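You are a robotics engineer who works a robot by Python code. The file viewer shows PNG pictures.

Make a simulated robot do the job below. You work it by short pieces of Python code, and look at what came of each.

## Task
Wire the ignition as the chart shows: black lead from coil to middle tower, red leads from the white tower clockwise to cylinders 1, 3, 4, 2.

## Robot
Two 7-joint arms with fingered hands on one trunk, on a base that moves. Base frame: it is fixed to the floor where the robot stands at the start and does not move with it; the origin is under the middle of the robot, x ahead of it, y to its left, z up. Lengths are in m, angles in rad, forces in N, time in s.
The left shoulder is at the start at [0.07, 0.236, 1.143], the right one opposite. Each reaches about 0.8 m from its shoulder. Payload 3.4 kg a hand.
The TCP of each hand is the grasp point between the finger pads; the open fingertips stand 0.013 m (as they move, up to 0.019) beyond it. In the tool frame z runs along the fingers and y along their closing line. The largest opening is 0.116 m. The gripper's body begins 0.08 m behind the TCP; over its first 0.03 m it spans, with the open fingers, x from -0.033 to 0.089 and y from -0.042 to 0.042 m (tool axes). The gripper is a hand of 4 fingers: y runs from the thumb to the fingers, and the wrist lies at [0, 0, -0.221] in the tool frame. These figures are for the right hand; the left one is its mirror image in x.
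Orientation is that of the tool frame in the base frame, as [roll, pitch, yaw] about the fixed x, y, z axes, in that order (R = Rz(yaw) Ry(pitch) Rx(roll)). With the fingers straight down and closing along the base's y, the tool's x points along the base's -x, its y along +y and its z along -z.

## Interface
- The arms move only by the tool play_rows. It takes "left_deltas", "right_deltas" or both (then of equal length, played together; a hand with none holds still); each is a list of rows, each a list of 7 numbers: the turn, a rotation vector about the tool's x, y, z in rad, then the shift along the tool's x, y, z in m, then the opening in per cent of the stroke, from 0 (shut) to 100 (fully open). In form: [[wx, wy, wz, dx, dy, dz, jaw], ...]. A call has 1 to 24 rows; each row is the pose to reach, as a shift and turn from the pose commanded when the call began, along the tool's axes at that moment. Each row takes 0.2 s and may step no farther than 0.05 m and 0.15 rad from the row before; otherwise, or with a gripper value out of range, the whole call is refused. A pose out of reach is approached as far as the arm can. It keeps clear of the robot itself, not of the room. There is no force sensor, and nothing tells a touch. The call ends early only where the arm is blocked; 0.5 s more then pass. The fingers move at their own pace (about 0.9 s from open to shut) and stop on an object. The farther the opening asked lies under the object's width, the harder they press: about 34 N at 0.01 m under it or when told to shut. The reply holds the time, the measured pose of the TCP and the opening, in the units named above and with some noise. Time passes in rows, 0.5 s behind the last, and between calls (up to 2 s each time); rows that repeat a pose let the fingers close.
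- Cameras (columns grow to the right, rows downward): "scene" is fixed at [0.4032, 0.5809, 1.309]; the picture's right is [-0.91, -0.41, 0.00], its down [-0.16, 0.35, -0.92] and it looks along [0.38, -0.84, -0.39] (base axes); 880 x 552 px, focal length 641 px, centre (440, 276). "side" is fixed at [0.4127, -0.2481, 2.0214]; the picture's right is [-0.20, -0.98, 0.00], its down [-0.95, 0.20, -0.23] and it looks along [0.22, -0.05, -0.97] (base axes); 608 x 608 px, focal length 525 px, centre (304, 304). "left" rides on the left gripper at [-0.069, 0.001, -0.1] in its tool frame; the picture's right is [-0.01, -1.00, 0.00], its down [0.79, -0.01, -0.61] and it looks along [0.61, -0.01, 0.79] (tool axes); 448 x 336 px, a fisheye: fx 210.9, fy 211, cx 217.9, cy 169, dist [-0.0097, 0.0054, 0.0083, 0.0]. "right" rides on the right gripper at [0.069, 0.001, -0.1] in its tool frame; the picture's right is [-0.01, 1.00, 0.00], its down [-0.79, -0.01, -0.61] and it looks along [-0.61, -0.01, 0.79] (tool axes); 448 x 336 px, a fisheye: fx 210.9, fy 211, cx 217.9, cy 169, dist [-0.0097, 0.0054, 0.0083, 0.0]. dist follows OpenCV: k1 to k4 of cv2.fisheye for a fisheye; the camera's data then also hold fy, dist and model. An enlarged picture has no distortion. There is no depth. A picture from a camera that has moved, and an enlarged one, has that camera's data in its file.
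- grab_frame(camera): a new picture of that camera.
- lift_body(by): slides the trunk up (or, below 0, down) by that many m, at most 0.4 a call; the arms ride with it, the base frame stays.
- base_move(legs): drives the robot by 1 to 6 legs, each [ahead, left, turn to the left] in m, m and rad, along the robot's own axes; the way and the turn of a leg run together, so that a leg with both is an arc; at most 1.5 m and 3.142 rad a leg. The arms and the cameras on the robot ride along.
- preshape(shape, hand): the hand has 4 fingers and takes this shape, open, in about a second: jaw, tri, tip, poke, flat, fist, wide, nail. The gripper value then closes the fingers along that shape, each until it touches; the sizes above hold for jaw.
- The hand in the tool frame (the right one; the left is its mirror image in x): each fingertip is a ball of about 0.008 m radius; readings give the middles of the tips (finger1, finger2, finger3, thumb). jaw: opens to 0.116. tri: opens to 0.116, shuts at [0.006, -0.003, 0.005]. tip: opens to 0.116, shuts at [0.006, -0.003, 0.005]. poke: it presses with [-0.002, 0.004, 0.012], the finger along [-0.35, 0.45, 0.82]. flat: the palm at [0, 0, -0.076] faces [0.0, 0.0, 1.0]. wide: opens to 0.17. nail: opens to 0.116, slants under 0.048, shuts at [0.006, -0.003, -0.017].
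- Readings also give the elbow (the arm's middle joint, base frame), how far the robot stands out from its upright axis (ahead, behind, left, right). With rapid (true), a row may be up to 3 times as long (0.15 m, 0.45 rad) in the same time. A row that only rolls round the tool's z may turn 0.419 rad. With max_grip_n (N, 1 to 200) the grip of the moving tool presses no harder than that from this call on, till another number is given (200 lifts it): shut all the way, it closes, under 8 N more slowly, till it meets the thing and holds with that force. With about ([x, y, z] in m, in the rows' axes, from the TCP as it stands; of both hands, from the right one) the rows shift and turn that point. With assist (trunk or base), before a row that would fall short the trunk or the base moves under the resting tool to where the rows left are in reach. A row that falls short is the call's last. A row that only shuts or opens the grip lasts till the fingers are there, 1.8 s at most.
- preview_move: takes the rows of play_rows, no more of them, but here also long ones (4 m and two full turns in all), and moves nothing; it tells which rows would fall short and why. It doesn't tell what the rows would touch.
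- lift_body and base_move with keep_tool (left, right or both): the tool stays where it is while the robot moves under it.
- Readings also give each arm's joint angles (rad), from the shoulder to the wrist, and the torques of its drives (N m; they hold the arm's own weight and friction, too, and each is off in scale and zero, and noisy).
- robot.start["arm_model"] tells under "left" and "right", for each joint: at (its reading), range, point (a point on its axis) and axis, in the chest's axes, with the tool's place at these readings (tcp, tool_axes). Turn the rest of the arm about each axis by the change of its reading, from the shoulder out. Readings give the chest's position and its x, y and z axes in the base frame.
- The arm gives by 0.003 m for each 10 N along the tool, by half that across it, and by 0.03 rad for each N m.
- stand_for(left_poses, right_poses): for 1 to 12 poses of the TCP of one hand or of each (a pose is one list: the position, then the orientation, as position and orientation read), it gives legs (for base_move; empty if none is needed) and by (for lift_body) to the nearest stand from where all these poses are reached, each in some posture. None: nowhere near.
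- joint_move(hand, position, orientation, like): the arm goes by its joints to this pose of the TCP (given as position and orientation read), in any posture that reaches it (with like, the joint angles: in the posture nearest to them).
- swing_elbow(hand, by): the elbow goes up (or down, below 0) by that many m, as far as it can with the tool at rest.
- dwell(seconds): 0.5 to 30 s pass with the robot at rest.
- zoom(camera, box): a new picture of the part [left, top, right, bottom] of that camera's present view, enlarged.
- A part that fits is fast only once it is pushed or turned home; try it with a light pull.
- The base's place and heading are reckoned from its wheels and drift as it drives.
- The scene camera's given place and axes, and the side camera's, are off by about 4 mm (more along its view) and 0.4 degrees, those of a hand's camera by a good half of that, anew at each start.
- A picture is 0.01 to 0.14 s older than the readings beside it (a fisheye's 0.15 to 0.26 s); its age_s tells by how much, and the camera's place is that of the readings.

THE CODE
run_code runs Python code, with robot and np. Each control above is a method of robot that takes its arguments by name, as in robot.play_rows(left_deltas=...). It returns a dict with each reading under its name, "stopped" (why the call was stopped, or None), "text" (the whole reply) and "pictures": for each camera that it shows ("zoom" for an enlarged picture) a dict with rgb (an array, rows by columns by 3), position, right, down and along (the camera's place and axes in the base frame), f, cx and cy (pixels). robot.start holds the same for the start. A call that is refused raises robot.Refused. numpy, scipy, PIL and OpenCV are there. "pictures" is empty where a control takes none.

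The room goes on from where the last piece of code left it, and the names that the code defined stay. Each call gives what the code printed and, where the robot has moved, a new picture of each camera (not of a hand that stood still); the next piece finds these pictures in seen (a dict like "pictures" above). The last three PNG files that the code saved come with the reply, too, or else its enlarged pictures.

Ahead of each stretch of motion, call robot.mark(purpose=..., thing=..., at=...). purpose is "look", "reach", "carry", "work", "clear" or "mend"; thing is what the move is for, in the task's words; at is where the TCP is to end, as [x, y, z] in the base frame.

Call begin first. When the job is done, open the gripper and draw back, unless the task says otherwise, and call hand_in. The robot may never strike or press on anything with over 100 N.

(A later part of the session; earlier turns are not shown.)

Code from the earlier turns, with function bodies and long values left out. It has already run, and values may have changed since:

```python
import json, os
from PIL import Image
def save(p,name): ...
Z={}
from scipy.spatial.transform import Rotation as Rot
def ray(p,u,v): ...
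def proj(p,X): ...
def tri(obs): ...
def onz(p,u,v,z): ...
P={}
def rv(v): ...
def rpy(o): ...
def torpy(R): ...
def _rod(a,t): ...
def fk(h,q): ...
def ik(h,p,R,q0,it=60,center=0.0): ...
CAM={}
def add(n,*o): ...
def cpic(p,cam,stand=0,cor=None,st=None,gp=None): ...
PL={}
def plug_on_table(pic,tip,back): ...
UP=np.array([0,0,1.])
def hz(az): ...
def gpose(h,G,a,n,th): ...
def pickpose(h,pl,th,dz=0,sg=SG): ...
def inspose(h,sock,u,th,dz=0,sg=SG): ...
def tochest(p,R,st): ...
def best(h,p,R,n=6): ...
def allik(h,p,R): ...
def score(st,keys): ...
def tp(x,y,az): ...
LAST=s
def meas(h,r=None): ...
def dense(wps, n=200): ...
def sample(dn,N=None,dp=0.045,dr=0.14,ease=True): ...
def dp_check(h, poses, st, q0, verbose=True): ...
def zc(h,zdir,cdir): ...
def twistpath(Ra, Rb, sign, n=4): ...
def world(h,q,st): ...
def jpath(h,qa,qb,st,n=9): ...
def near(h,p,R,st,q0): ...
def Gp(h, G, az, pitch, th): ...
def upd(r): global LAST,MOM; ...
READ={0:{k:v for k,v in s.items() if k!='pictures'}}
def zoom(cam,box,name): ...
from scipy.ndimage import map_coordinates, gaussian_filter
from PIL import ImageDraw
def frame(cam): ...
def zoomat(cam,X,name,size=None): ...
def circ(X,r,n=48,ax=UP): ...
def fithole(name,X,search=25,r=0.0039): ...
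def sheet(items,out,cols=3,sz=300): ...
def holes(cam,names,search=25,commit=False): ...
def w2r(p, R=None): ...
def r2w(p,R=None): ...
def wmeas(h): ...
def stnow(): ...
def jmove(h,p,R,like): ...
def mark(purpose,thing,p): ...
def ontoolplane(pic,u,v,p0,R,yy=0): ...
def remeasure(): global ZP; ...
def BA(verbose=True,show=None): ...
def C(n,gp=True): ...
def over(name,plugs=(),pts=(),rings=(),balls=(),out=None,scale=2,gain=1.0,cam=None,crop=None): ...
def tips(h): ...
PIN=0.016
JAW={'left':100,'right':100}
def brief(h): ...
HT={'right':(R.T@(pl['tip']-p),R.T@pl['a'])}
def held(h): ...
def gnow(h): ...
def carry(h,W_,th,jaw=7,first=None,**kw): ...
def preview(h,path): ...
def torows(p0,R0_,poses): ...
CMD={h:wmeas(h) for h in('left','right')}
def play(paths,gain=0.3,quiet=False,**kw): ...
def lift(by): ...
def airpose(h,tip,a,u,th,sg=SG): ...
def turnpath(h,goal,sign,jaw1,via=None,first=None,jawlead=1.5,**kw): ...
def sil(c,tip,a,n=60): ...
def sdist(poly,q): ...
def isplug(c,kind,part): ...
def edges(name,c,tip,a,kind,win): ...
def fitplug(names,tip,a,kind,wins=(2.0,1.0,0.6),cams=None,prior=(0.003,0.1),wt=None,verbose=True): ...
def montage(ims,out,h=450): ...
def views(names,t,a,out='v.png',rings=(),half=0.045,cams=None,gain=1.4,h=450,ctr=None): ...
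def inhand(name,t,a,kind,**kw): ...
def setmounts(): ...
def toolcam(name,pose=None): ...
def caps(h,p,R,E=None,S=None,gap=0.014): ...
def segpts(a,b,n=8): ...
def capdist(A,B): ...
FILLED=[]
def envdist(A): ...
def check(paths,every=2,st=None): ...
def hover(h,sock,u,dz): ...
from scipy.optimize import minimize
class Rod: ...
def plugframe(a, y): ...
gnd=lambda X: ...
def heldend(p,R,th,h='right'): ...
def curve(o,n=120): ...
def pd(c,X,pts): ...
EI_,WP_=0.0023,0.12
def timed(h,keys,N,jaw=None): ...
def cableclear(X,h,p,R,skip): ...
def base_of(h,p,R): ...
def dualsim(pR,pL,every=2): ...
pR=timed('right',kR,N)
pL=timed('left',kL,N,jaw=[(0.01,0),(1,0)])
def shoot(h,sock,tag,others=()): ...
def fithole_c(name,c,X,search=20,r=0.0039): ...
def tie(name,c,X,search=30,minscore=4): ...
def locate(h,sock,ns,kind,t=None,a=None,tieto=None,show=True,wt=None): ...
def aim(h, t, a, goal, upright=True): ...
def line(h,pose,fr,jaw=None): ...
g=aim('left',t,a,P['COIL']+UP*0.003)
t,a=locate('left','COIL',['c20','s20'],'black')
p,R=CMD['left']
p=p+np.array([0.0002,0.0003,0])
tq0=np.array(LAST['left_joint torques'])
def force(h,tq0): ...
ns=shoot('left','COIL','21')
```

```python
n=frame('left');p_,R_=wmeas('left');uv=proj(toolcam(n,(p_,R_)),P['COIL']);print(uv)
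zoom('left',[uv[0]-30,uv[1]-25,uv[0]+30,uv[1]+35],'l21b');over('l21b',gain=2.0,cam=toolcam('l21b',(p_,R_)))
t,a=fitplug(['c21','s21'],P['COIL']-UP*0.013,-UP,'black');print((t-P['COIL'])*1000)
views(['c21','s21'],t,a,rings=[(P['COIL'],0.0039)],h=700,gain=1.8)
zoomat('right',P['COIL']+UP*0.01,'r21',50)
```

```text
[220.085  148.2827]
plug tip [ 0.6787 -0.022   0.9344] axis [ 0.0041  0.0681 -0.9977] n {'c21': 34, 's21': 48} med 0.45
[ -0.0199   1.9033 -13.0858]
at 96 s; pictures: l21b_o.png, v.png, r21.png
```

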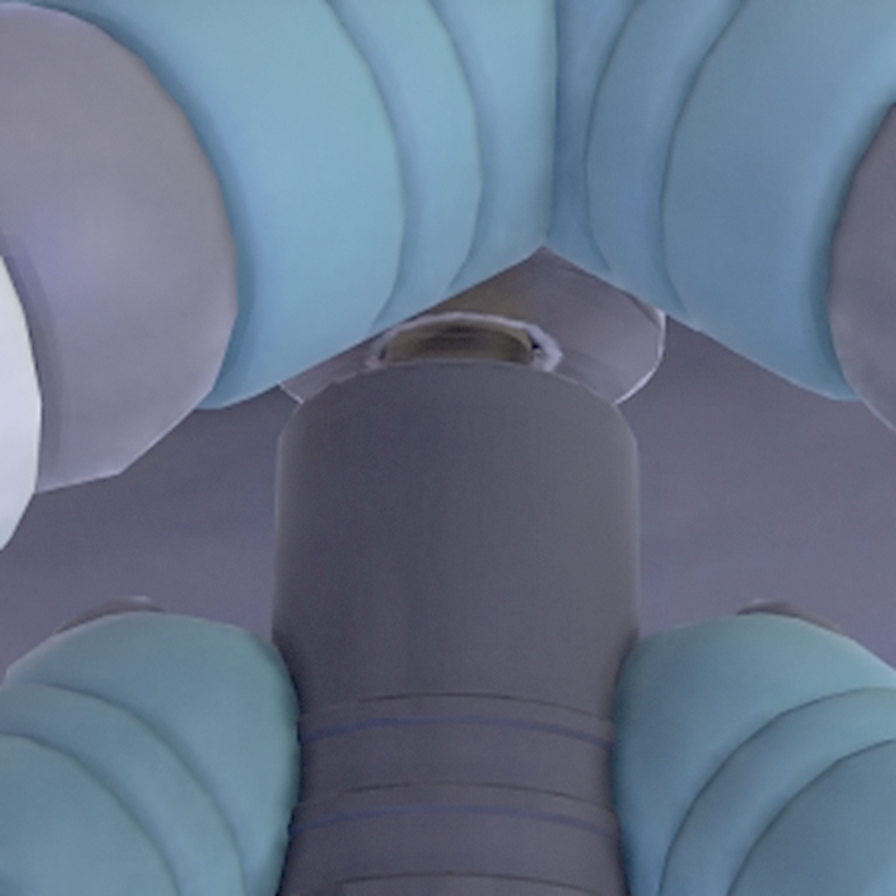

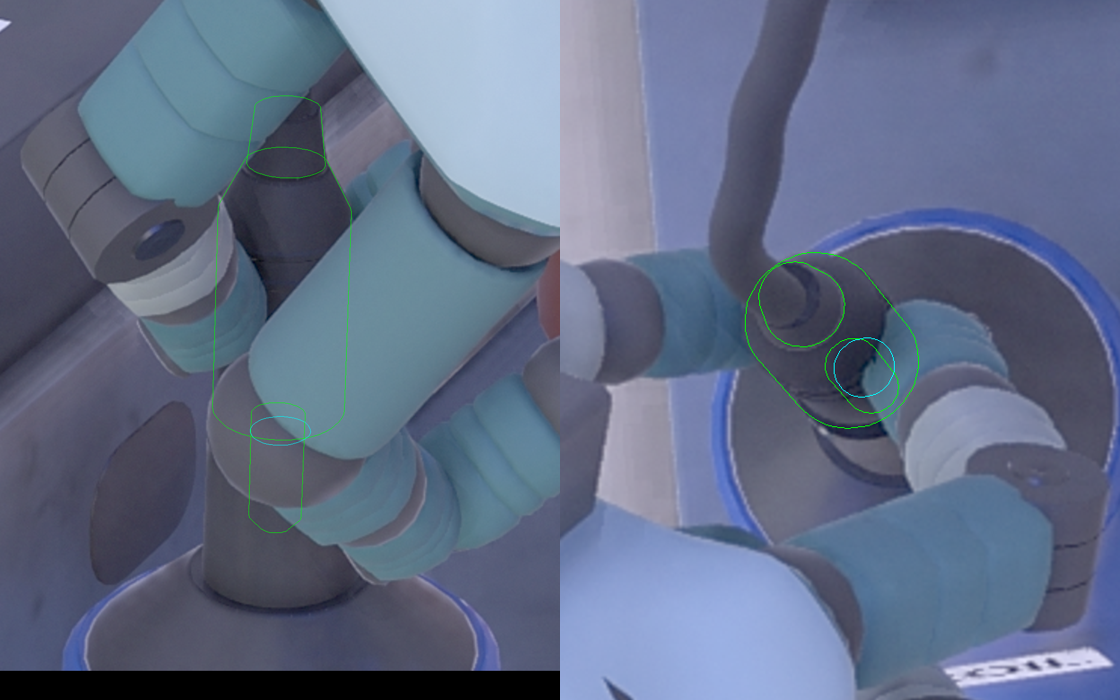

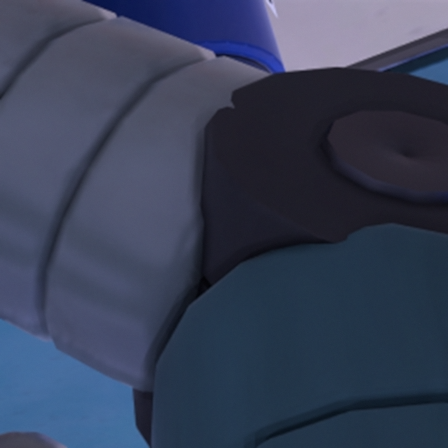

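```python
p,R=CMD['left']
r=play({'left':[(p-UP*z,R,0) for z in (0.0015,0.003,0.003)]},gain=0)
print('force on hand',force('left',tq0))
zoom('left',[uv[0]-30,uv[1]-25,uv[0]+30,uv[1]+35],'l22b');over('l22b',gain=2.0,cam=toolcam('l22b',(p_,R_)))
ns=shoot('left','COIL','22');print(inhand('l22',*HT['left'],'black',prior=(0.005,0.1)))
views(ns[:2],P['COIL']-UP*PIN,-UP,rings=[(P['COIL'],0.0039)],h=600,gain=1.8)
```

```text
err [ 0.0005 -0.0004  0.0053] [-0.0036 -0.0068  0.0011]
left t 98.9 p [ 0.6623 -0.0145  0.961 ] rpy [-3.13  -0.556 -0.493] gap 0.0145 q [ 0.894  1.559 -1.278  2.29   1.08  -0.766 -1.178] tq [1.51, 3.19, 0.4, 0.34, 0.31, -0.91, -0.05] chest z 1.2536
  tips [[-0.0195, 0.0022, -0.0011], [0.0185, 0.0127, 0.0024], [0.0192, -0.0132, 0.0029], [-0.0189, -0.0073, 0.0003]]
force on hand [-2.4653  2.0472 14.3669]
plug tip [0.0024 0.0008 0.0374] axis [-0.4708 -0.0088  0.8822] n {'l22': 89} med 0.33
grip s 0.0204 toward camera -0.0006 lateral 0.0011 theta 61.9
(array([0.0024, 0.0008, 0.0374]), array([-0.4708, -0.0088,  0.8822]))
at 100 s; pictures: scene, left, side, l22b.png, l22b_o.png, v.png
```

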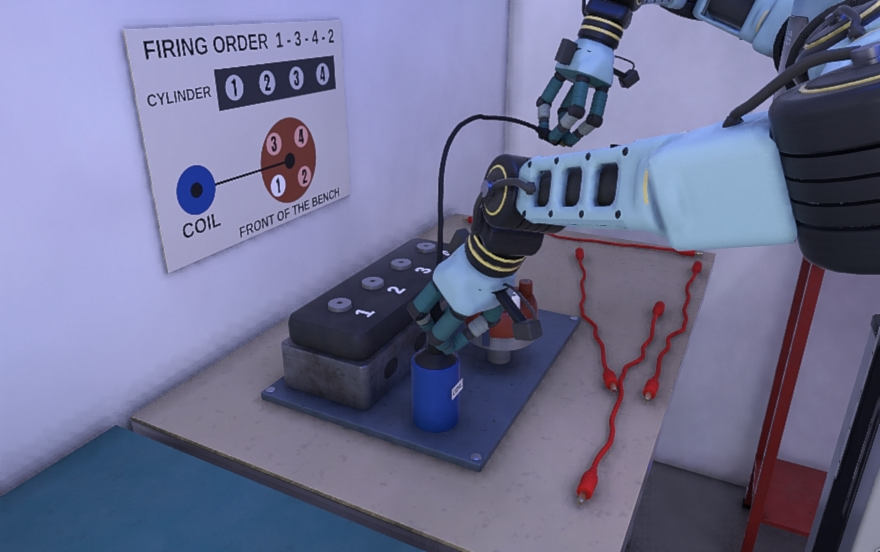

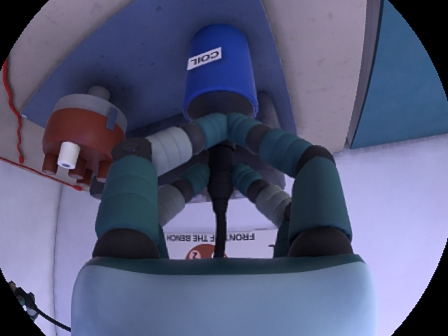

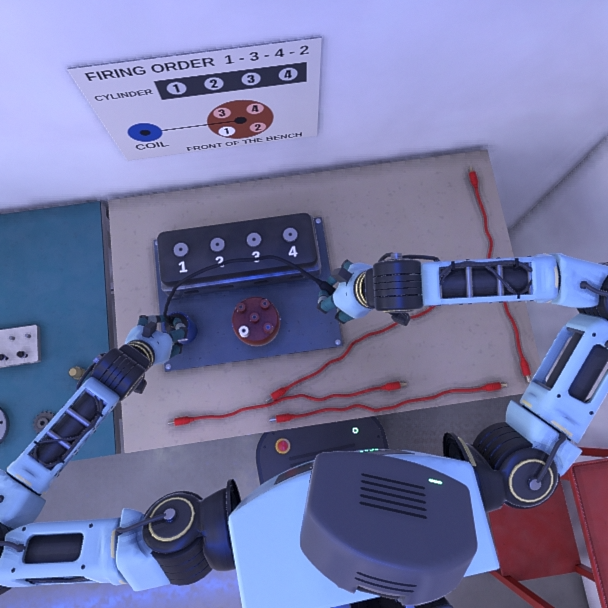

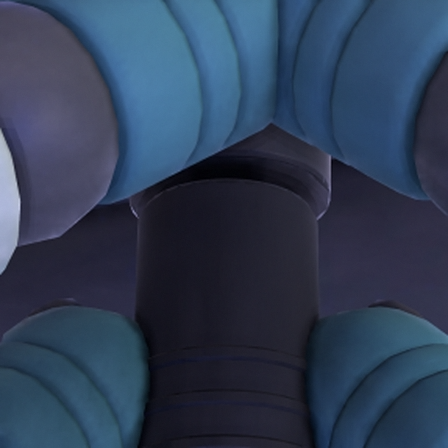

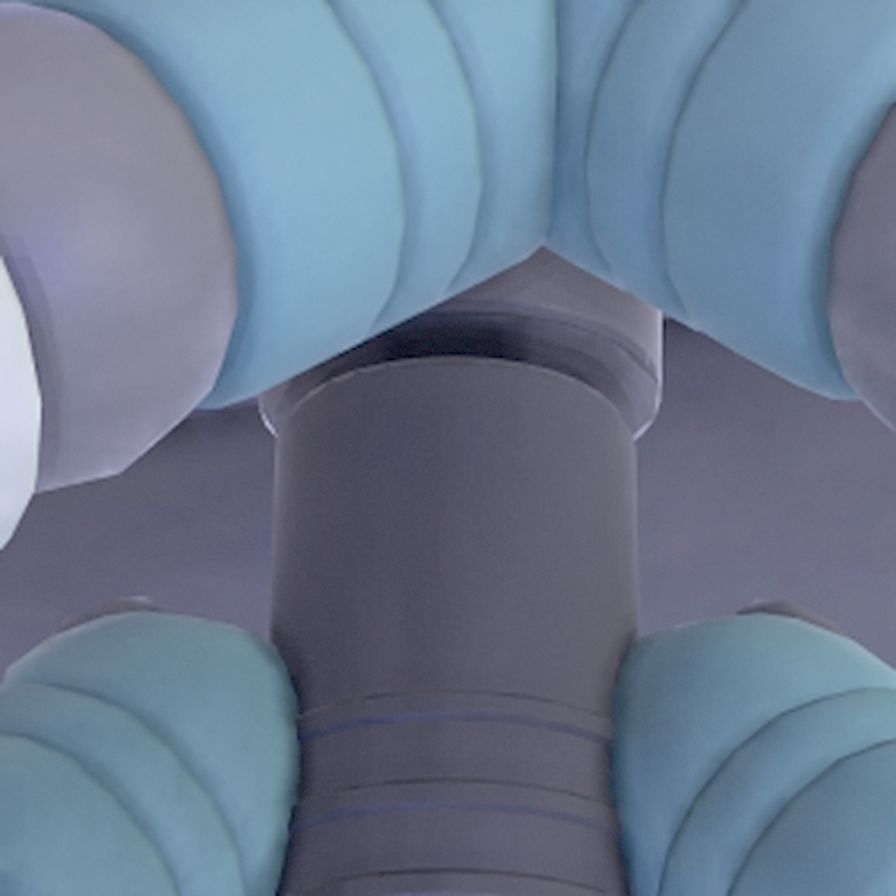

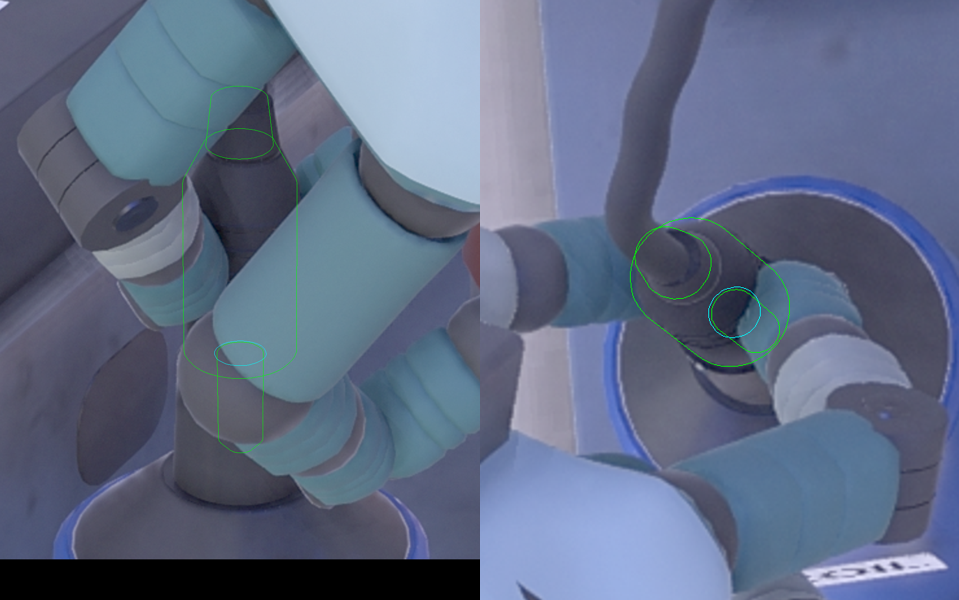

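```python
p,R=CMD['left']
r=play({'left':[(p-UP*z,R,0) for z in (0.0018,0.0035,0.0035)]},gain=0)
print('force on hand',force('left',tq0))
zoom('left',[uv[0]-30,uv[1]-25,uv[0]+30,uv[1]+35],'l23b');over('l23b',gain=2.0,cam=toolcam('l23b',(p_,R_)));os.remove('l23b.png')
```

```text
err [ 0.0003 -0.0001  0.009 ] [-0.0033 -0.0115  0.0007]
left t 102.8 p [ 0.6621 -0.0142  0.9612] rpy [-3.127 -0.56  -0.495] gap 0.0145 q [ 0.888  1.557 -1.281  2.286  1.073 -0.759 -1.176] tq [-0.57, 4.24, -1.1, -0.19, 0.61, -1.69, -0.14] chest z 1.2548
  tips [[-0.0195, 0.0022, -0.0011], [0.0185, 0.0127, 0.0024], [0.0192, -0.0132, 0.0029], [-0.0189, -0.0073, 0.0003]]
force on hand [ 0.4318 -0.0543 16.9506]
at 103 s; pictures: scene, side, l23b_o.png
```

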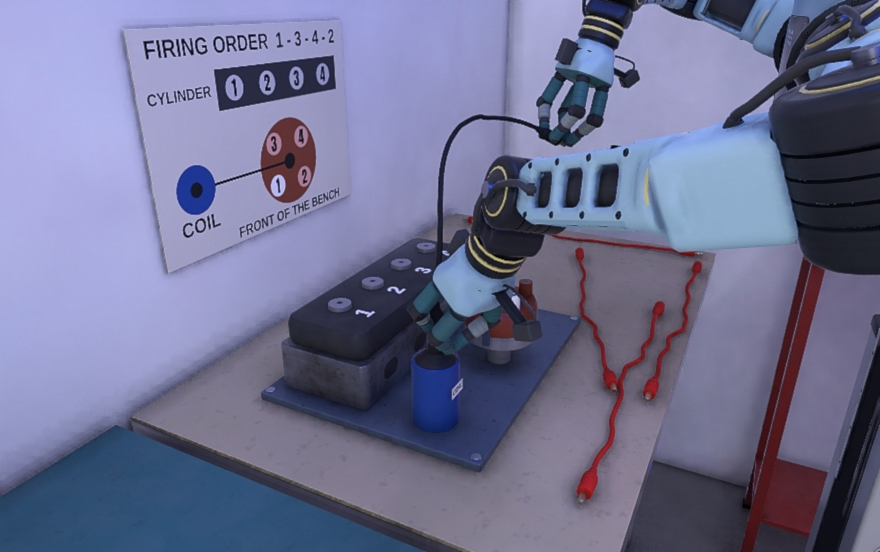

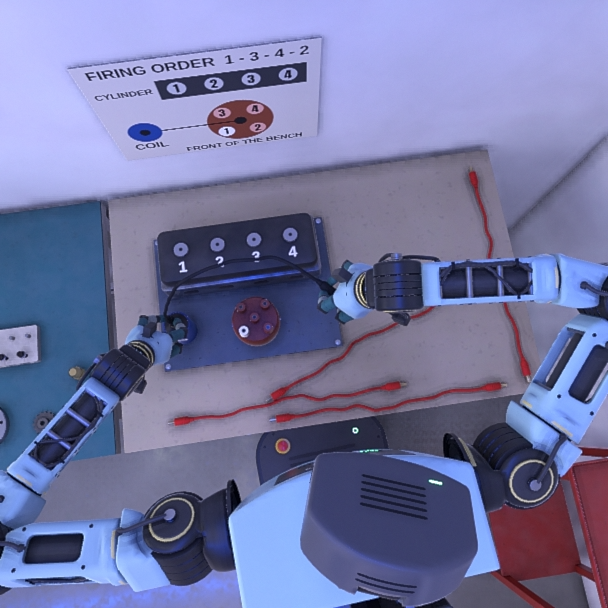

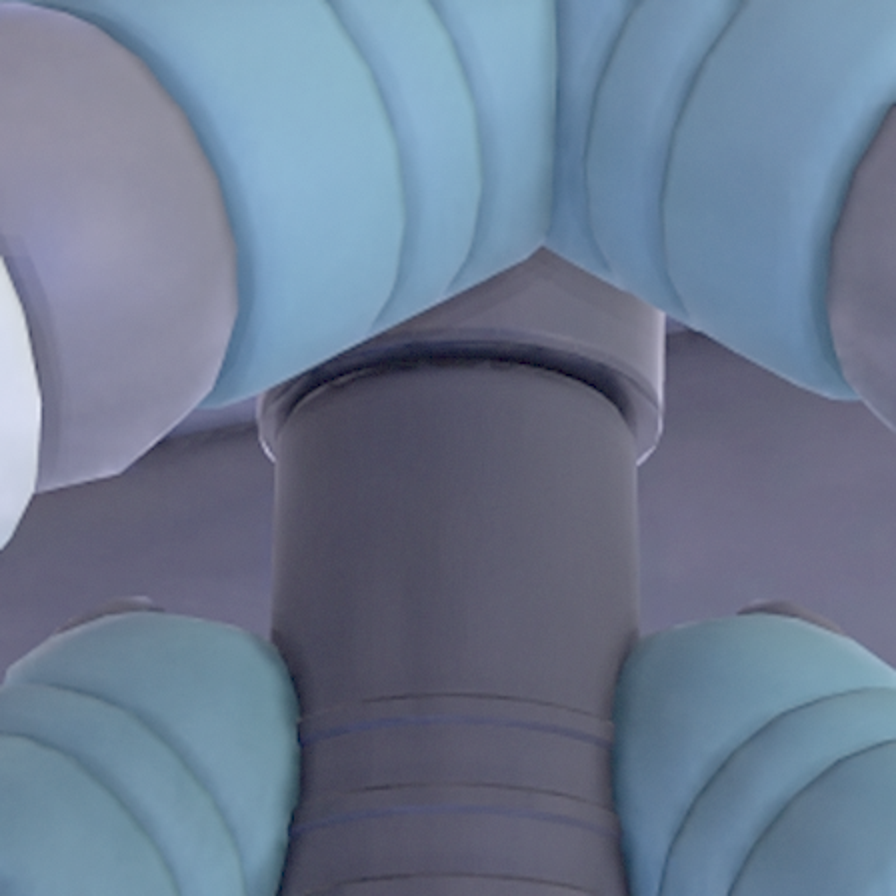

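```python
p,R=CMD['left']
r=play({'left':[(p+UP*z,R,0) for z in (0.005,0.009,0.0105,0.0105)]},gain=0)
print('force on hand',force('left',tq0))
zoom('left',[uv[0]-30,uv[1]-25,uv[0]+30,uv[1]+35],'l24b');over('l24b',gain=2.0,cam=toolcam('l24b',(p_,R_)));os.remove('l24b.png')
```

```text
err [ 0.0016  0.0001 -0.0011] [0.0012 0.0076 0.0015]
left t 105.9 p [ 0.6634 -0.014   0.9616] rpy [-3.133 -0.541 -0.491] gap 0.0144 q [ 0.895  1.559 -1.271  2.295  1.096 -0.787 -1.182] tq [7.59, 3.9, 6.58, 1.51, -0.25, 0.47, -0.02] chest z 1.2541
  tips [[-0.0195, 0.0022, -0.0011], [0.0185, 0.0127, 0.0024], [0.0192, -0.0132, 0.0029], [-0.0189, -0.0073, 0.0003]]
force on hand [-2.1944  1.1698 -2.6944]
at 106 s; pictures: scene, side, l24b_o.png
```

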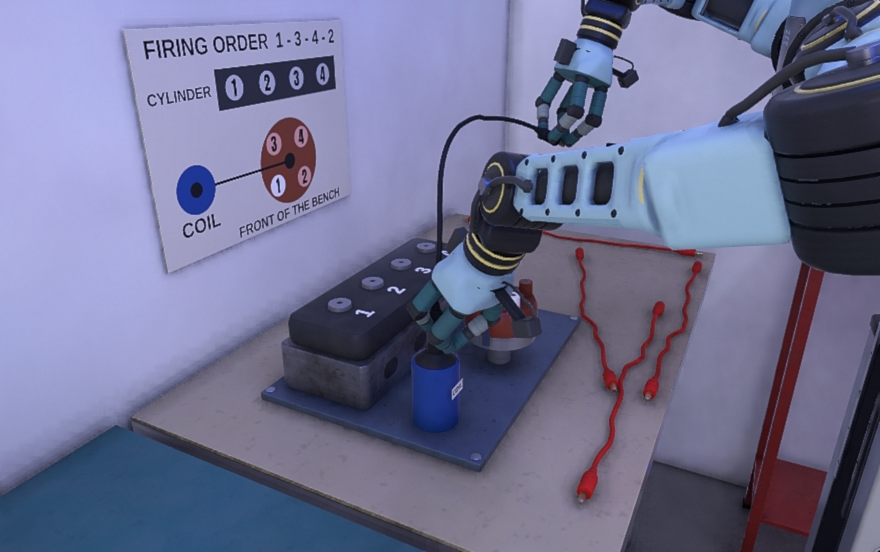

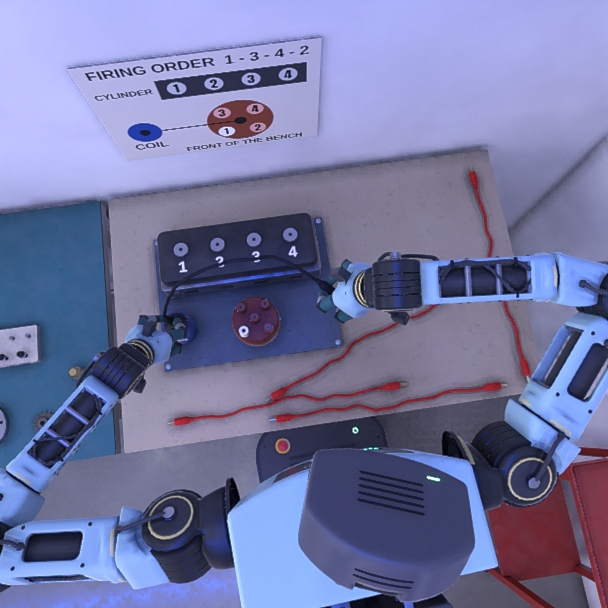

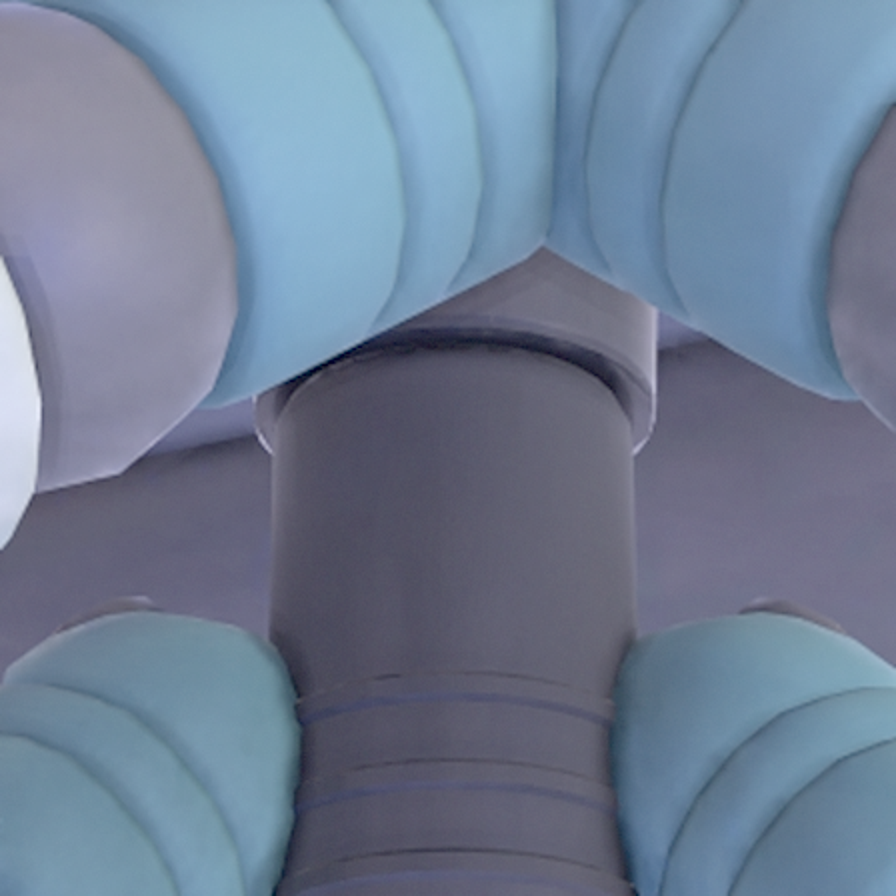

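```python
F=plugframe(UP,np.array([1.,0,0]))
for h0 in (0.991,1.03,1.08):
  for span in (None,0.15,0.2,0.25,0.3,0.34):
    x0=np.array([0.63,-0.165,h0]);rod=Rod(EI_,WP_);rod.init([x0,x0+UP*0.08,x0+[0,-0.1,0.1],x0+[0,-0.2,-0.05],(0.63,-0.165-(span or .25),0.82)],F)
    o=rod.solve(x0,F,None if span is None else dict(tip=np.array([0.63,-0.165-span,0]),mask=np.array([1,1,0])),gnd)
    print(h0,span,'tip',o['X'][-1].round(3),'slope',np.degrees(np.arcsin(-o['Q'][-1][2,2])).round(),'apex',o['X'][:,2].max().round(3),'F',o['F1'].round(3),'N',round(0.545-o['F0'][2]*np.sign(o['F0'][2]),3),'M',o['M0'].round(3))
def fam(h,pose,st,sel):
    Q,m,E=allik(h,*tochest(*pose,st));k=sel(Q) if len(Q) else []
    return (round(float(m[k].max()),2),Q[k][m[k].argmax()].round(1).tolist()) if len(Q) and k.any() else None
for x in (0.13,0.23):
  for y in (-0.18,-0.24,-0.295):
    for z in (1.25,1.36):
        s_=(x,y,0,z);print(s_,fam('left',pickpose('left',PL['Bl'],66),s_,lambda Q:Q[:,5]<0),fam('right',pickpose('right',PL['Br'],45),s_,lambda Q:Q[:,5]<0),fam('right',pickpose('right',PL['Br'],65),s_,lambda Q:Q[:,5]<0))
zoom('side',[235,350,335,450],'s25')
```

```text
0.991 None tip [ 0.63  -0.547  0.825] slope 26.0 apex 1.042 F [0. 0. 0.] N 0.164 M [0.049 0.    0.   ]
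0.991 0.15 tip [ 0.63  -0.315  0.825] slope 52.0 apex 1.077 F [ 0.    -0.022  0.   ] N 0.347 M [0.028 0.    0.   ]
0.991 0.2 tip [ 0.63  -0.365  0.825] slope 72.0 apex 1.082 F [ 0.   -0.06  0.  ] N 0.34 M [0.024 0.    0.   ]
0.991 0.25 tip [ 0.63  -0.415  0.825] slope 89.0 apex 1.082 F [ 0.    -0.091  0.   ] N 0.323 M [0.022 0.    0.   ]
0.991 0.3 tip [ 0.63  -0.465  0.825] slope 67.0 apex 1.075 F [ 0.    -0.115  0.   ] N 0.3 M [0.023 0.    0.   ]
0.991 0.34 tip [ 0.63  -0.505  0.825] slope 47.0 apex 1.064 F [ 0.    -0.124  0.   ] N 0.272 M [0.028 0.    0.   ]
1.03 None tip [ 0.63  -0.519  0.825] slope 37.0 apex 1.08 F [0. 0. 0.] N 0.157 M [0.05 0.   0.  ]
1.03 0.15 tip [ 0.63  -0.315  0.825] slope 59.0 apex 1.104 F [ 0.    -0.023  0.   ] N 0.317 M [0.033 0.    0.   ]
1.03 0.2 tip [ 0.63  -0.365  0.825] slope 76.0 apex 1.107 F [ 0.    -0.051  0.   ] N 0.314 M [0.03 0.   0.  ]
1.03 0.25 tip [ 0.63  -0.415  0.825] slope 84.0 apex 1.106 F [ 0.    -0.076  0.   ] N 0.299 M [0.029 0.    0.   ]
1.03 0.3 tip [ 0.63  -0.465  0.825] slope 63.0 apex 1.098 F [ 0.   -0.09  0.  ] N 0.271 M [0.032 0.    0.   ]
1.03 0.34 tip [ 0.63  -0.505  0.825] slope 43.0 apex 1.086 F [ 0.    -0.057  0.   ] N 0.21 M [0.042 0.    0.   ]
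1.08 None tip [ 0.63  -0.468  0.825] slope 54.0 apex 1.128 F [0. 0. 0.] N 0.144 M [0.052 0.    0.   ]
1.08 0.15 tip [ 0.63  -0.315  0.825] slope 69.0 apex 1.14 F [ 0.    -0.027  0.   ] N 0.264 M [0.04 0.   0.  ]
1.08 0.2 tip [ 0.63  -0.365  0.825] slope 85.0 apex 1.141 F [ 0.    -0.042  0.   ] N 0.26 M [0.039 0.    0.   ]
1.08 0.25 tip [ 0.63  -0.415  0.825] slope 76.0 apex 1.138 F [ 0.    -0.049  0.   ] N 0.236 M [0.041 0.    0.   ]
1.08 0.3 tip [ 0.63  -0.465  0.825] slope 55.0 apex 1.129 F [ 0.    -0.008  0.   ] N 0.153 M [0.051 0.    0.   ]
1.08 0.34 tip [ 0.63  -0.505  0.835] slope 42.0 apex 1.119 F [0.   0.15 0.  ] N -0.0 M [0.07 0.   0.  ]
(0.13, -0.18, 0, 1.25) (0.12, [1.3, -0.1, -2.4, 1.4, 1.5, -1.9, -1.6]) (0.28, [1.4, 0.6, -2.2, 1.9, 1.1, -1.7, -1.6]) (0.14, [1.4, 0.2, -2.4, 1.6, 1.3, -1.8, -1.5])
(0.13, -0.18, 0, 1.36) (0.19, [0.8, -0.2, -2.3, 0.7, 1.1, -1.8, -1.8]) (0.4, [1.1, 0.5, -2.2, 1.5, 0.9, -1.6, -1.6]) (0.25, [-0.0, -0.1, -0.3, 1.1, -1.2, -1.7, -2.6])
(0.13, -0.24, 0, 1.25) (0.14, [1.4, 0.1, -2.4, 1.5, 1.4, -1.9, -1.5]) (0.29, [1.4, 0.3, -2.3, 1.8, 1.3, -1.7, -1.5]) (0.14, [1.3, 0.0, -2.4, 1.5, 1.5, -1.9, -1.5])
(0.13, -0.24, 0, 1.36) (0.23, [0.1, -0.2, -0.5, 1.0, -1.1, -1.8, -2.5]) (0.38, [1.1, 0.3, -2.2, 1.4, 1.0, -1.6, -1.6]) (0.21, [0.9, -0.1, -2.3, 0.9, 1.2, -1.8, -1.7])
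(0.13, -0.295, 0, 1.25) (0.12, [1.4, 0.3, -2.4, 1.6, 1.2, -1.8, -1.5]) (0.31, [1.4, 0.2, -2.3, 1.7, 1.4, -1.7, -1.4]) (0.12, [1.3, -0.1, -2.4, 1.3, 1.6, -1.9, -1.5])
(0.13, -0.295, 0, 1.36) (0.31, [0.0, -0.1, -0.4, 1.1, -1.1, -1.7, -2.6]) (0.37, [1.1, 0.1, -2.2, 1.3, 1.1, -1.6, -1.6]) (0.16, [0.8, -0.2, -2.3, 0.6, 1.1, -1.8, -1.8])
(0.23, -0.18, 0, 1.25) (0.11, [1.3, -0.1, -2.4, 1.6, 1.6, -1.9, -1.2]) (0.23, [1.3, 0.6, -2.3, 2.2, 1.0, -1.8, -1.3]) (0.13, [-0.5, -0.1, -0.4, 1.9, -1.4, -1.9, -2.9])
(0.23, -0.18, 0, 1.36) (0.14, [-0.2, -0.3, -0.5, 1.1, -1.2, -1.9, -2.4]) (0.32, [1.0, 0.5, -2.2, 1.8, 0.8, -1.7, -1.4]) (0.26, [-0.4, -0.1, -0.3, 1.4, -1.3, -1.7, -2.5])
(0.23, -0.24, 0, 1.25) (0.13, [-0.5, -0.2, -0.5, 1.8, -1.5, -1.8, -2.9]) (0.23, [1.4, 0.3, -2.3, 2.1, 1.3, -1.7, -1.2]) (0.13, [1.3, 0.0, -2.4, 1.8, 1.5, -1.9, -1.1])
(0.23, -0.24, 0, 1.36) (0.24, [-0.3, -0.2, -0.4, 1.3, -1.3, -1.8, -2.5]) (0.31, [1.0, 0.3, -2.3, 1.7, 1.0, -1.7, -1.3]) (0.17, [-0.3, -0.2, -0.5, 1.3, -1.2, -1.8, -2.5])
(0.23, -0.295, 0, 1.25) (0.12, [-0.5, 0.0, -0.4, 1.9, -1.3, -1.9, -2.9]) (0.27, [1.4, 0.1, -2.3, 2.0, 1.4, -1.7, -1.1]) (0.14, [1.3, -0.2, -2.4, 1.6, 1.6, -1.9, -1.2])
(0.23, -0.295, 0, 1.36) (0.32, [-0.3, -0.1, -0.4, 1.4, -1.2, -1.7, -2.6]) (0.31, [1.0, 0.1, -2.3, 1.6, 1.1, -1.7, -1.3]) (0.15, [0.9, -0.2, -2.4, 1.1, 1.3, -1.9, -1.4])
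at 108 s; pictures: s25.png
```

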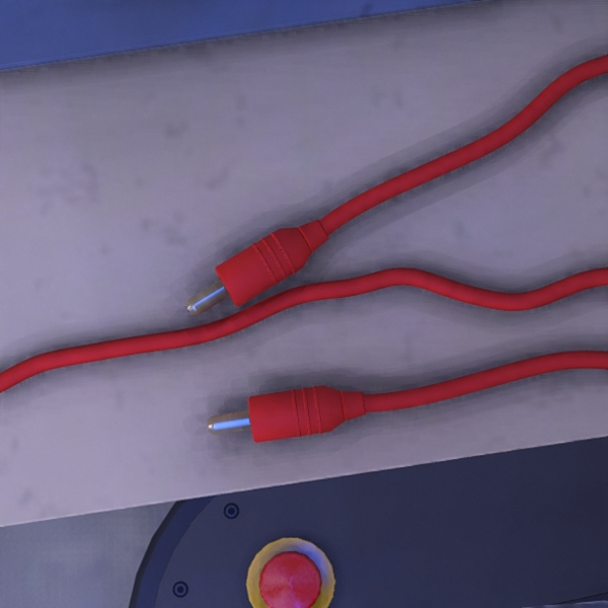

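```python
FILLED[:]=['COIL']
pl=PL['Bl'];GB=pl['tip']-pl['a']*0.038
p,R=CMD['left'];u=hz(152)
out1=(p+0.05*u+UP*0.012,R)
def seq(h,wps,**kw): return sample(dense([(*CMD[h],JAW[h])]+wps),**kw)
for dz in (0,0.11):
    wps=[(*out1,35),(*Gp('left',(0.55,0.04,0.99-dz*0.6),135,65,62),35),(*Gp('left',(0.50,0.03,0.95-dz),112,35,62),35),(*Gp('left',GB+[0,-0.03,0.06-dz],90,5,62),35),(*Gp('left',GB+[0,0,-dz],88,0,62),35)]
    path=seq('left',wps);print(len(path))
    o=dp_check('left',path[::2]+[path[-1]],stnow(),LAST['left_joint angles']);preview('left',path)
```

```text
18
0 (array([ 0.54,  1.68, -0.95,  2.36,  1.11, -0.7 , -1.17]), np.float64(0.15), np.float64(0.36), array([0.31, 0.22, 1.27]))
1 (array([ 0.53,  1.93, -0.93,  2.45,  1.41, -0.71, -1.46]), np.float64(0.06), np.float64(0.3), array([0.28, 0.21, 1.33]))
2 (array([ 0.57,  1.94, -0.87,  2.44,  1.58, -1.  , -1.67]), np.float64(0.07), np.float64(0.29), array([0.27, 0.21, 1.33]))
3 (array([ 0.53,  1.81, -0.77,  2.46,  1.5 , -1.32, -1.68]), np.float64(0.05), np.float64(0.32), array([0.3 , 0.22, 1.3 ]))
4 (array([-0.08,  1.57, -0.18,  2.49,  1.31, -1.68, -1.66]), np.float64(0.02), np.float64(0.62), array([0.33, 0.22, 1.25]))
5 (array([-0.8 ,  2.13,  0.35,  2.47,  1.43, -1.42, -1.5 ]), np.float64(0.05), np.float64(0.72), array([0.43, 0.17, 1.34]))
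6 (array([-1.1 ,  2.54,  0.52,  2.42,  1.47, -1.44, -1.27]), np.float64(0.03), np.float64(0.4), array([0.52, 0.09, 1.34]))
7 (array([ 1.47,  0.56, -2.24,  2.25,  1.29, -1.95, -1.22]), np.float64(0.06), np.float64(2.77), array([0.54, 0.07, 1.21]))
8 (array([ 1.36,  0.33, -2.44,  2.  ,  1.25, -1.88, -1.22]), np.float64(0.12), np.float64(0.24), array([0.55, 0.02, 1.18]))
9 (array([ 1.3 ,  0.34, -2.45,  1.95,  1.19, -1.89, -1.24]), np.float64(0.12), np.float64(0.06), array([0.55, 0.02, 1.16]))
every row is in reach
left fingertips at the last pose, as now bent (base frame): [[0.483, 0.016, 0.863], [0.471, 0.002, 0.828], [0.497, 0.001, 0.828], [0.492, 0.017, 0.862]]
18
0 (array([ 0.54,  1.68, -0.94,  2.36,  1.11, -0.7 , -1.17]), np.float64(0.15), np.float64(0.36), array([0.31, 0.22, 1.27]))
1 (array([ 0.46,  1.9 , -0.92,  2.43,  1.34, -0.67, -1.42]), np.float64(0.08), np.float64(0.25), array([0.29, 0.21, 1.32]))
2 (array([ 0.33,  1.87, -0.83,  2.39,  1.4 , -0.87, -1.59]), np.float64(0.12), np.float64(0.2), array([0.3 , 0.21, 1.32]))
3 (array([ 0.45,  1.65, -0.95,  2.37,  1.23, -1.22, -1.62]), np.float64(0.15), np.float64(0.35), array([0.32, 0.22, 1.26]))
4 (array([ 0.27,  1.4 , -0.85,  2.33,  0.99, -1.55, -1.66]), np.float64(0.18), np.float64(0.33), array([0.34, 0.21, 1.19]))
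5 (array([ 0.41,  1.17, -1.1 ,  2.23,  0.79, -1.8 , -1.72]), np.float64(0.21), np.float64(0.25), array([0.36, 0.19, 1.14]))
6 (array([ 0.63,  0.94, -1.5 ,  2.12,  0.66, -1.98, -1.63]), np.float64(0.03), np.float64(0.4), array([0.41, 0.15, 1.11]))
7 (array([ 0.99,  0.57, -2.06,  1.9 ,  0.88, -1.97, -1.4 ]), np.float64(0.03), np.float64(0.56), array([0.5 , 0.07, 1.11]))
8 (array([ 0.92,  0.34, -2.26,  1.56,  0.9 , -1.88, -1.42]), np.float64(0.12), np.float64(0.34), array([0.5 , 0.02, 1.08]))
9 (array([ 0.92,  0.3 , -2.33,  1.47,  0.93, -1.82, -1.42]), np.float64(0.19), np.float64(0.09), array([0.5 , 0.01, 1.08]))
every row is in reach
left fingertips at the last pose, as now bent (base frame): [[0.483, 0.016, 0.753], [0.472, 0.002, 0.718], [0.498, 0.001, 0.718], [0.492, 0.017, 0.752]]
at 110 s; pictures: scene, side
```

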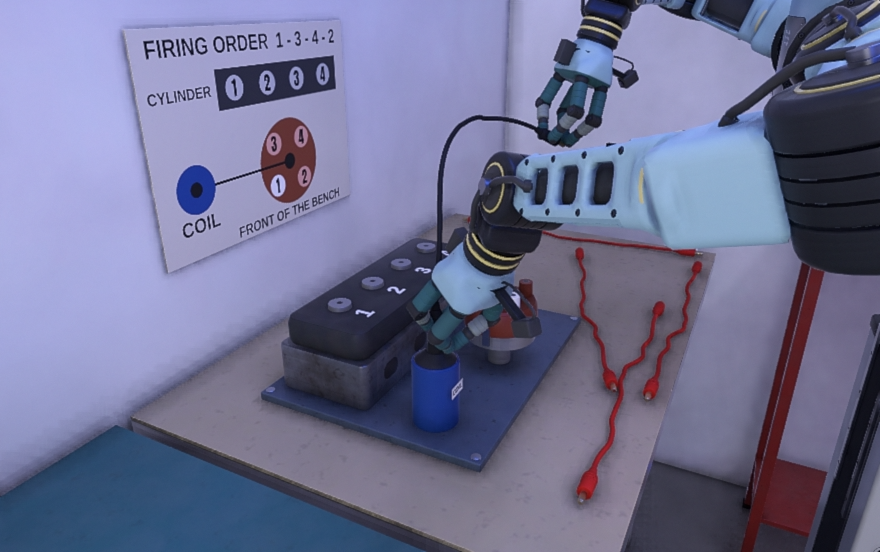

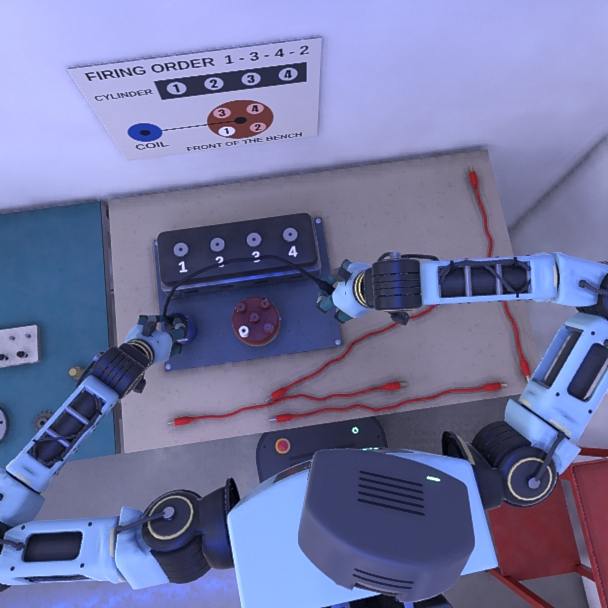

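```python
# replay the carry to get the twist, then turn the rod round: end 0 in the coil, end 1 in the right hand
def replay():
    rod=Rod(EI_,WP_);pr=r2w(np.array(READ[17]['right_position']),rpy(READ[17]['right_orientation']))
    x0,F0=base_of('right',*pr);rod.init([x0,x0+0.05*F0[:,2],(0.69,-0.5,1.1),(0.69,-0.5,0.82)],F0);o=rod.solve(x0,F0)
    R=Gp('left',(0,0,0),133,90,64)[1];Frel=R.T@plugframe(-UP,o['Q'][-1][:,1])
    for a,b in zip(pR,pL):
        x0,F0=base_of('right',*a[:2]);G=b[0]+b[1]@(HT['left'][0]-0.036*HT['left'][1]);o=rod.solve(x0,F0,dict(G=G,R=b[1]@Frel))
    Fe=plugframe(-UP,(pL[-1][1]@Frel)[:,1]);o=rod.solve(x0,F0,dict(G=P['COIL']+UP*0.02,R=Fe));return rod,o,Fe,F0
rod,o,Fe,F0=replay()
flip=np.diag([-1.,1,-1])
rk=Rod(EI_,WP_);rk.Q=np.array([q@flip for q in o['Q'][:-1][::-1]]+[F0@flip]);xc=P['COIL']+UP*0.0425;Fc=Fe@flip
def drawcable(Xs,out='v.png',cams=('scene','side')):
    ims=[]
    for cam in cams:
        n=frame(cam);im=Image.fromarray(Z[n]['rgb']).copy();d=ImageDraw.Draw(im)
        for X in Xs: d.line([tuple(q) for q in proj(C(n),X)],fill='lime')
        ims.append(im)
    montage(ims,out,552)
X0=curve(o);Q0=rk.Q.copy()
def rightend(p,R,th,hinge=False):
    G,a=heldend(p,R,th);return dict(G=G,R=plugframe(a,R[:,1]),y=R[:,1] if hinge else None)
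for uu,Gt in ((250,P['M']+[0,0,0.07]),(262,P['M']+[0,0,0.07]),(255,P['M']+[-0.003,-0.025,0.07])):
    rk.Q=Q0.copy();goal=Gp('right',Gt,uu,90,65)
    for q in line('right',goal,np.linspace(0.2,1,5)): o=rk.solve(xc,Fc,rightend(*q[:2],6))
    ms=[]
    for th in (6,20,35,50,65,80):
        o=rk.solve(xc,Fc,rightend(*goal,th));ms.append(round(float(o['M1']@goal[1][:,1]),4))
        if th==65: X1=curve(o);print('apex',X1[X1[:,2].argmax()].round(3),'clear',cableclear(X1,'right',*goal,(5,20)),'torque at coil',o['M0'].round(3))
    print(uu,ms)
drawcable([X0,X1])
```

```text
apex [ 0.678 -0.105  1.181] clear (0.012, 'box') torque at coil [-0.011  0.013  0.01 ]
250 [-0.0298, -0.024, -0.0175, -0.0107, -0.0038, 0.0029]
apex [ 0.678 -0.105  1.181] clear (0.012, 'box') torque at coil [-0.011  0.012  0.009]
262 [-0.02, -0.0191, -0.0154, -0.0095, -0.0032, 0.0031]
apex [ 0.671 -0.124  1.175] clear (0.016, 'box') torque at coil [-0.007  0.009  0.01 ]
255 [-0.0234, -0.0194, -0.0137, -0.0066, 0.0008, 0.008]
at 112 s; pictures: v.png
```

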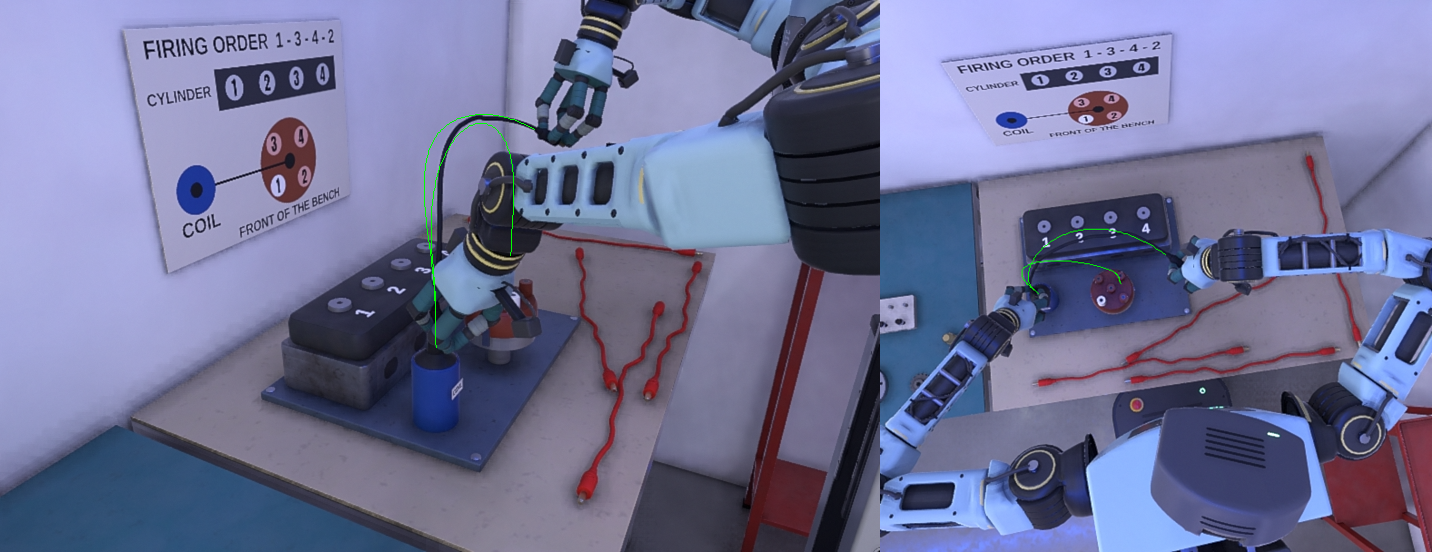

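```python
N=14
p,R=CMD['left'];p=p-UP*0.001
kL=[(0.12,p,R),(0.2,p+0.002*u,R),(0.4,p+0.05*u+UP*0.012,R),(0.72,*Gp('left',(0.555,0.04,0.985),136,66,62)),(1.0,*Gp('left',(0.495,0.04,0.965),120,45,62))]
pL=timed('left',kL,N,jaw=[(0.01,32),(1,32)])
goal=Gp('right',P['M']+[0,-0.003,0.068],262,90,65)
kR=[(0.3,*CMD['right']),(0.7,*Gp('right',(0.648,-0.245,1.07),248,89,65)),(1.0,*goal)]
pR=timed('right',kR,N);check({'left':pL,'right':pR})
mark('clear','black lead',pL[-1][0])
r=play({'left':pL,'right':pR})
```

```text
left max step 0.024 0.133
right max step 0.027 0.068
0 l [ 0.66 -0.01  0.96] (0.22, 0.33) (0.0074, 'tip', 'plugCOIL') r [ 0.63 -0.35  1.13] (0.26, 0.04) (0.1991, 'tip', 'T2') arms (0.276, 'prox', 'tip') span 0.38
2 l [ 0.66 -0.01  0.96] (0.21, 0.48) (0.0075, 'tip', 'plugCOIL') r [ 0.63 -0.35  1.13] (0.26, 0.0) (0.1991, 'tip', 'T2') arms (0.277, 'prox', 'tip') span 0.38
4 l [0.63 0.   0.97] (0.12, 0.18) (0.0267, 'tip', 'plugCOIL') r [ 0.63 -0.35  1.13] (0.27, 0.05) (0.1964, 'tip', 'T2') arms (0.285, 'prox', 'tip') span 0.38
6 l [0.59 0.03 0.98] (0.09, 0.24) (0.0645, 'tip', 'plugCOIL') r [ 0.63 -0.31  1.1 ] (0.33, 0.06) (0.164, 'tip', 'T2') arms (0.268, 'prox', 'prox') span 0.36
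8 l [0.56 0.05 0.99] (0.09, 0.14) (0.1024, 'tip', 'coilbody') r [ 0.64 -0.27  1.07] (0.44, 0.07) (0.1196, 'tip', 'T2') arms (0.249, 'prox', 'prox') span 0.34
10 l [0.52 0.05 0.99] (0.05, 0.11) (0.1228, 'tip', 'coilbody') r [ 0.64 -0.24  1.05] (0.55, 0.08) (0.0843, 'tip', 'T2') arms (0.222, 'box', 'prox') span 0.33
12 l [0.49 0.05 0.98] None (0.134, 'prox', 'plugCOIL') r [ 0.65 -0.22  1.02] (0.67, 0.09) (0.0514, 'tip', 'T2') arms (0.192, 'box', 'prox') span 0.32
13 l [0.49 0.05 0.98] None (0.1345, 'prox', 'coilbody') r [ 0.65 -0.21  1.01] (0.7, 0.04) (0.0444, 'tip', 'T2') arms (0.186, 'wrist', 'prox') span 0.32
right [ 1.47  0.39 -1.6   1.82  1.47 -1.09 -1.58] [ 0.56 -0.61  1.23]
err [ 0.0018  0.0013 -0.0008] [ 0.0011  0.0068 -0.0011]
left t 116.2 p [0.4885 0.0557 0.9745] rpy [ 3.136  0.301 -1.05 ] gap 0.0376 q [ 0.852  1.611 -1.147  2.515  1.312 -1.677 -1.691] tq [4.77, 3.53, 4.01, 0.38, -0.05, -0.41, -0.12] chest z 1.2529
  tips [[-0.0188, 0.0254, 0.0035], [0.0188, 0.0269, 0.0056], [0.0184, -0.0271, 0.0061], [-0.0187, -0.026, 0.0039]]
err [ 0.0013 -0.0008 -0.0002] [-0.0014 -0.0003  0.0002]
right t 116.2 p [ 0.653  -0.2154  1.0118] rpy [-3.141  0.435 -1.71 ] gap 0.0124 q [ 1.644  0.374 -1.765  1.815  1.592 -0.958 -1.564] tq [14.52, -0.4, 8.5, -0.51, -0.04, 0.49, 0.11] chest z 1.2529
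  tips [[0.0193, 0.0041, 0.0], [-0.0194, 0.0142, 0.004], [-0.0186, -0.0132, 0.0037], [0.019, -0.0074, 0.0013]]
at 116 s; pictures: scene, right, left, side
```

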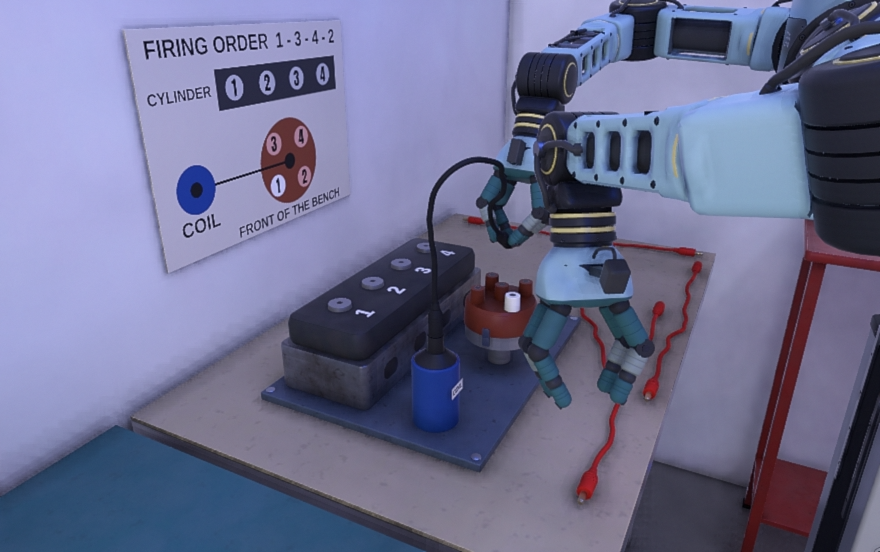

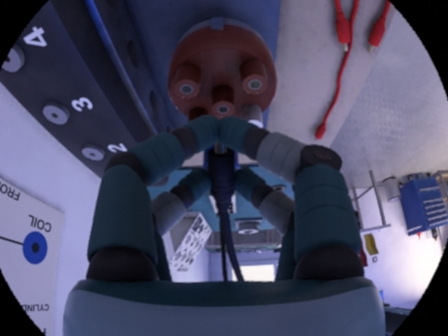

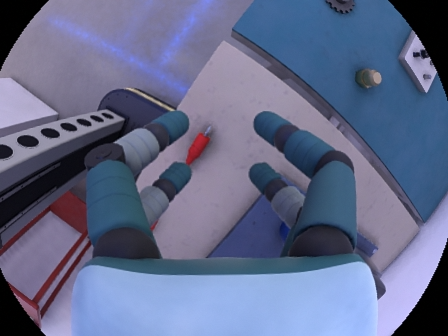

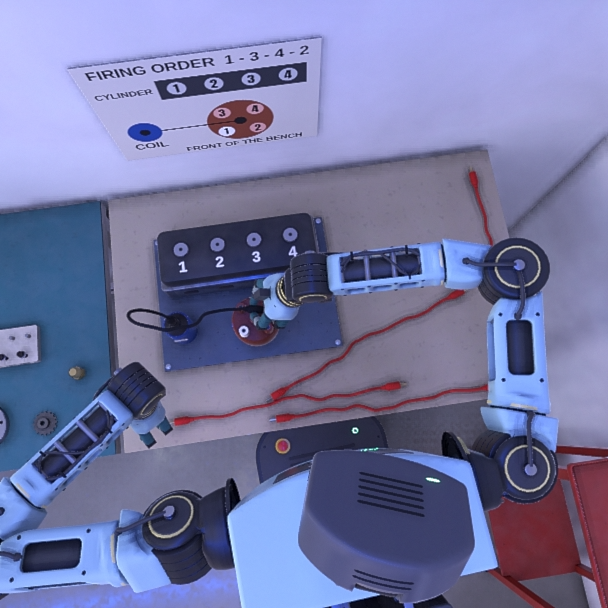

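```python
zoomat('scene',P['COIL']+UP*0.02,'c26k');over('c26k',[(P['COIL']-UP*PIN,-UP)],scale=1,gain=1.6);os.remove('c26k.png')
ns=shoot('right','M','26')
HT['right']=inhand('r26',*HT['right'],'black',prior=(0.005,0.1))
p,R=CMD['right'];t,a=p+R@HT['right'][0],R@HT['right'][1]
views(ns,t,a,cams={'r26':toolcam('r26',(p,R))},rings=[(P['M'],0.0039)],half=0.055,ctr=P['M']+UP*0.045,h=600)
```

```text
plug tip [ 0.0125 -0.0006  0.0186] axis [ 0.9637 -0.055   0.2614] n {'r26': 55} med 0.21
grip s 0.0179 toward camera -0.0048 lateral 0.0013 theta 15.2
at 120 s; pictures: c26k_o.png, v.png
```

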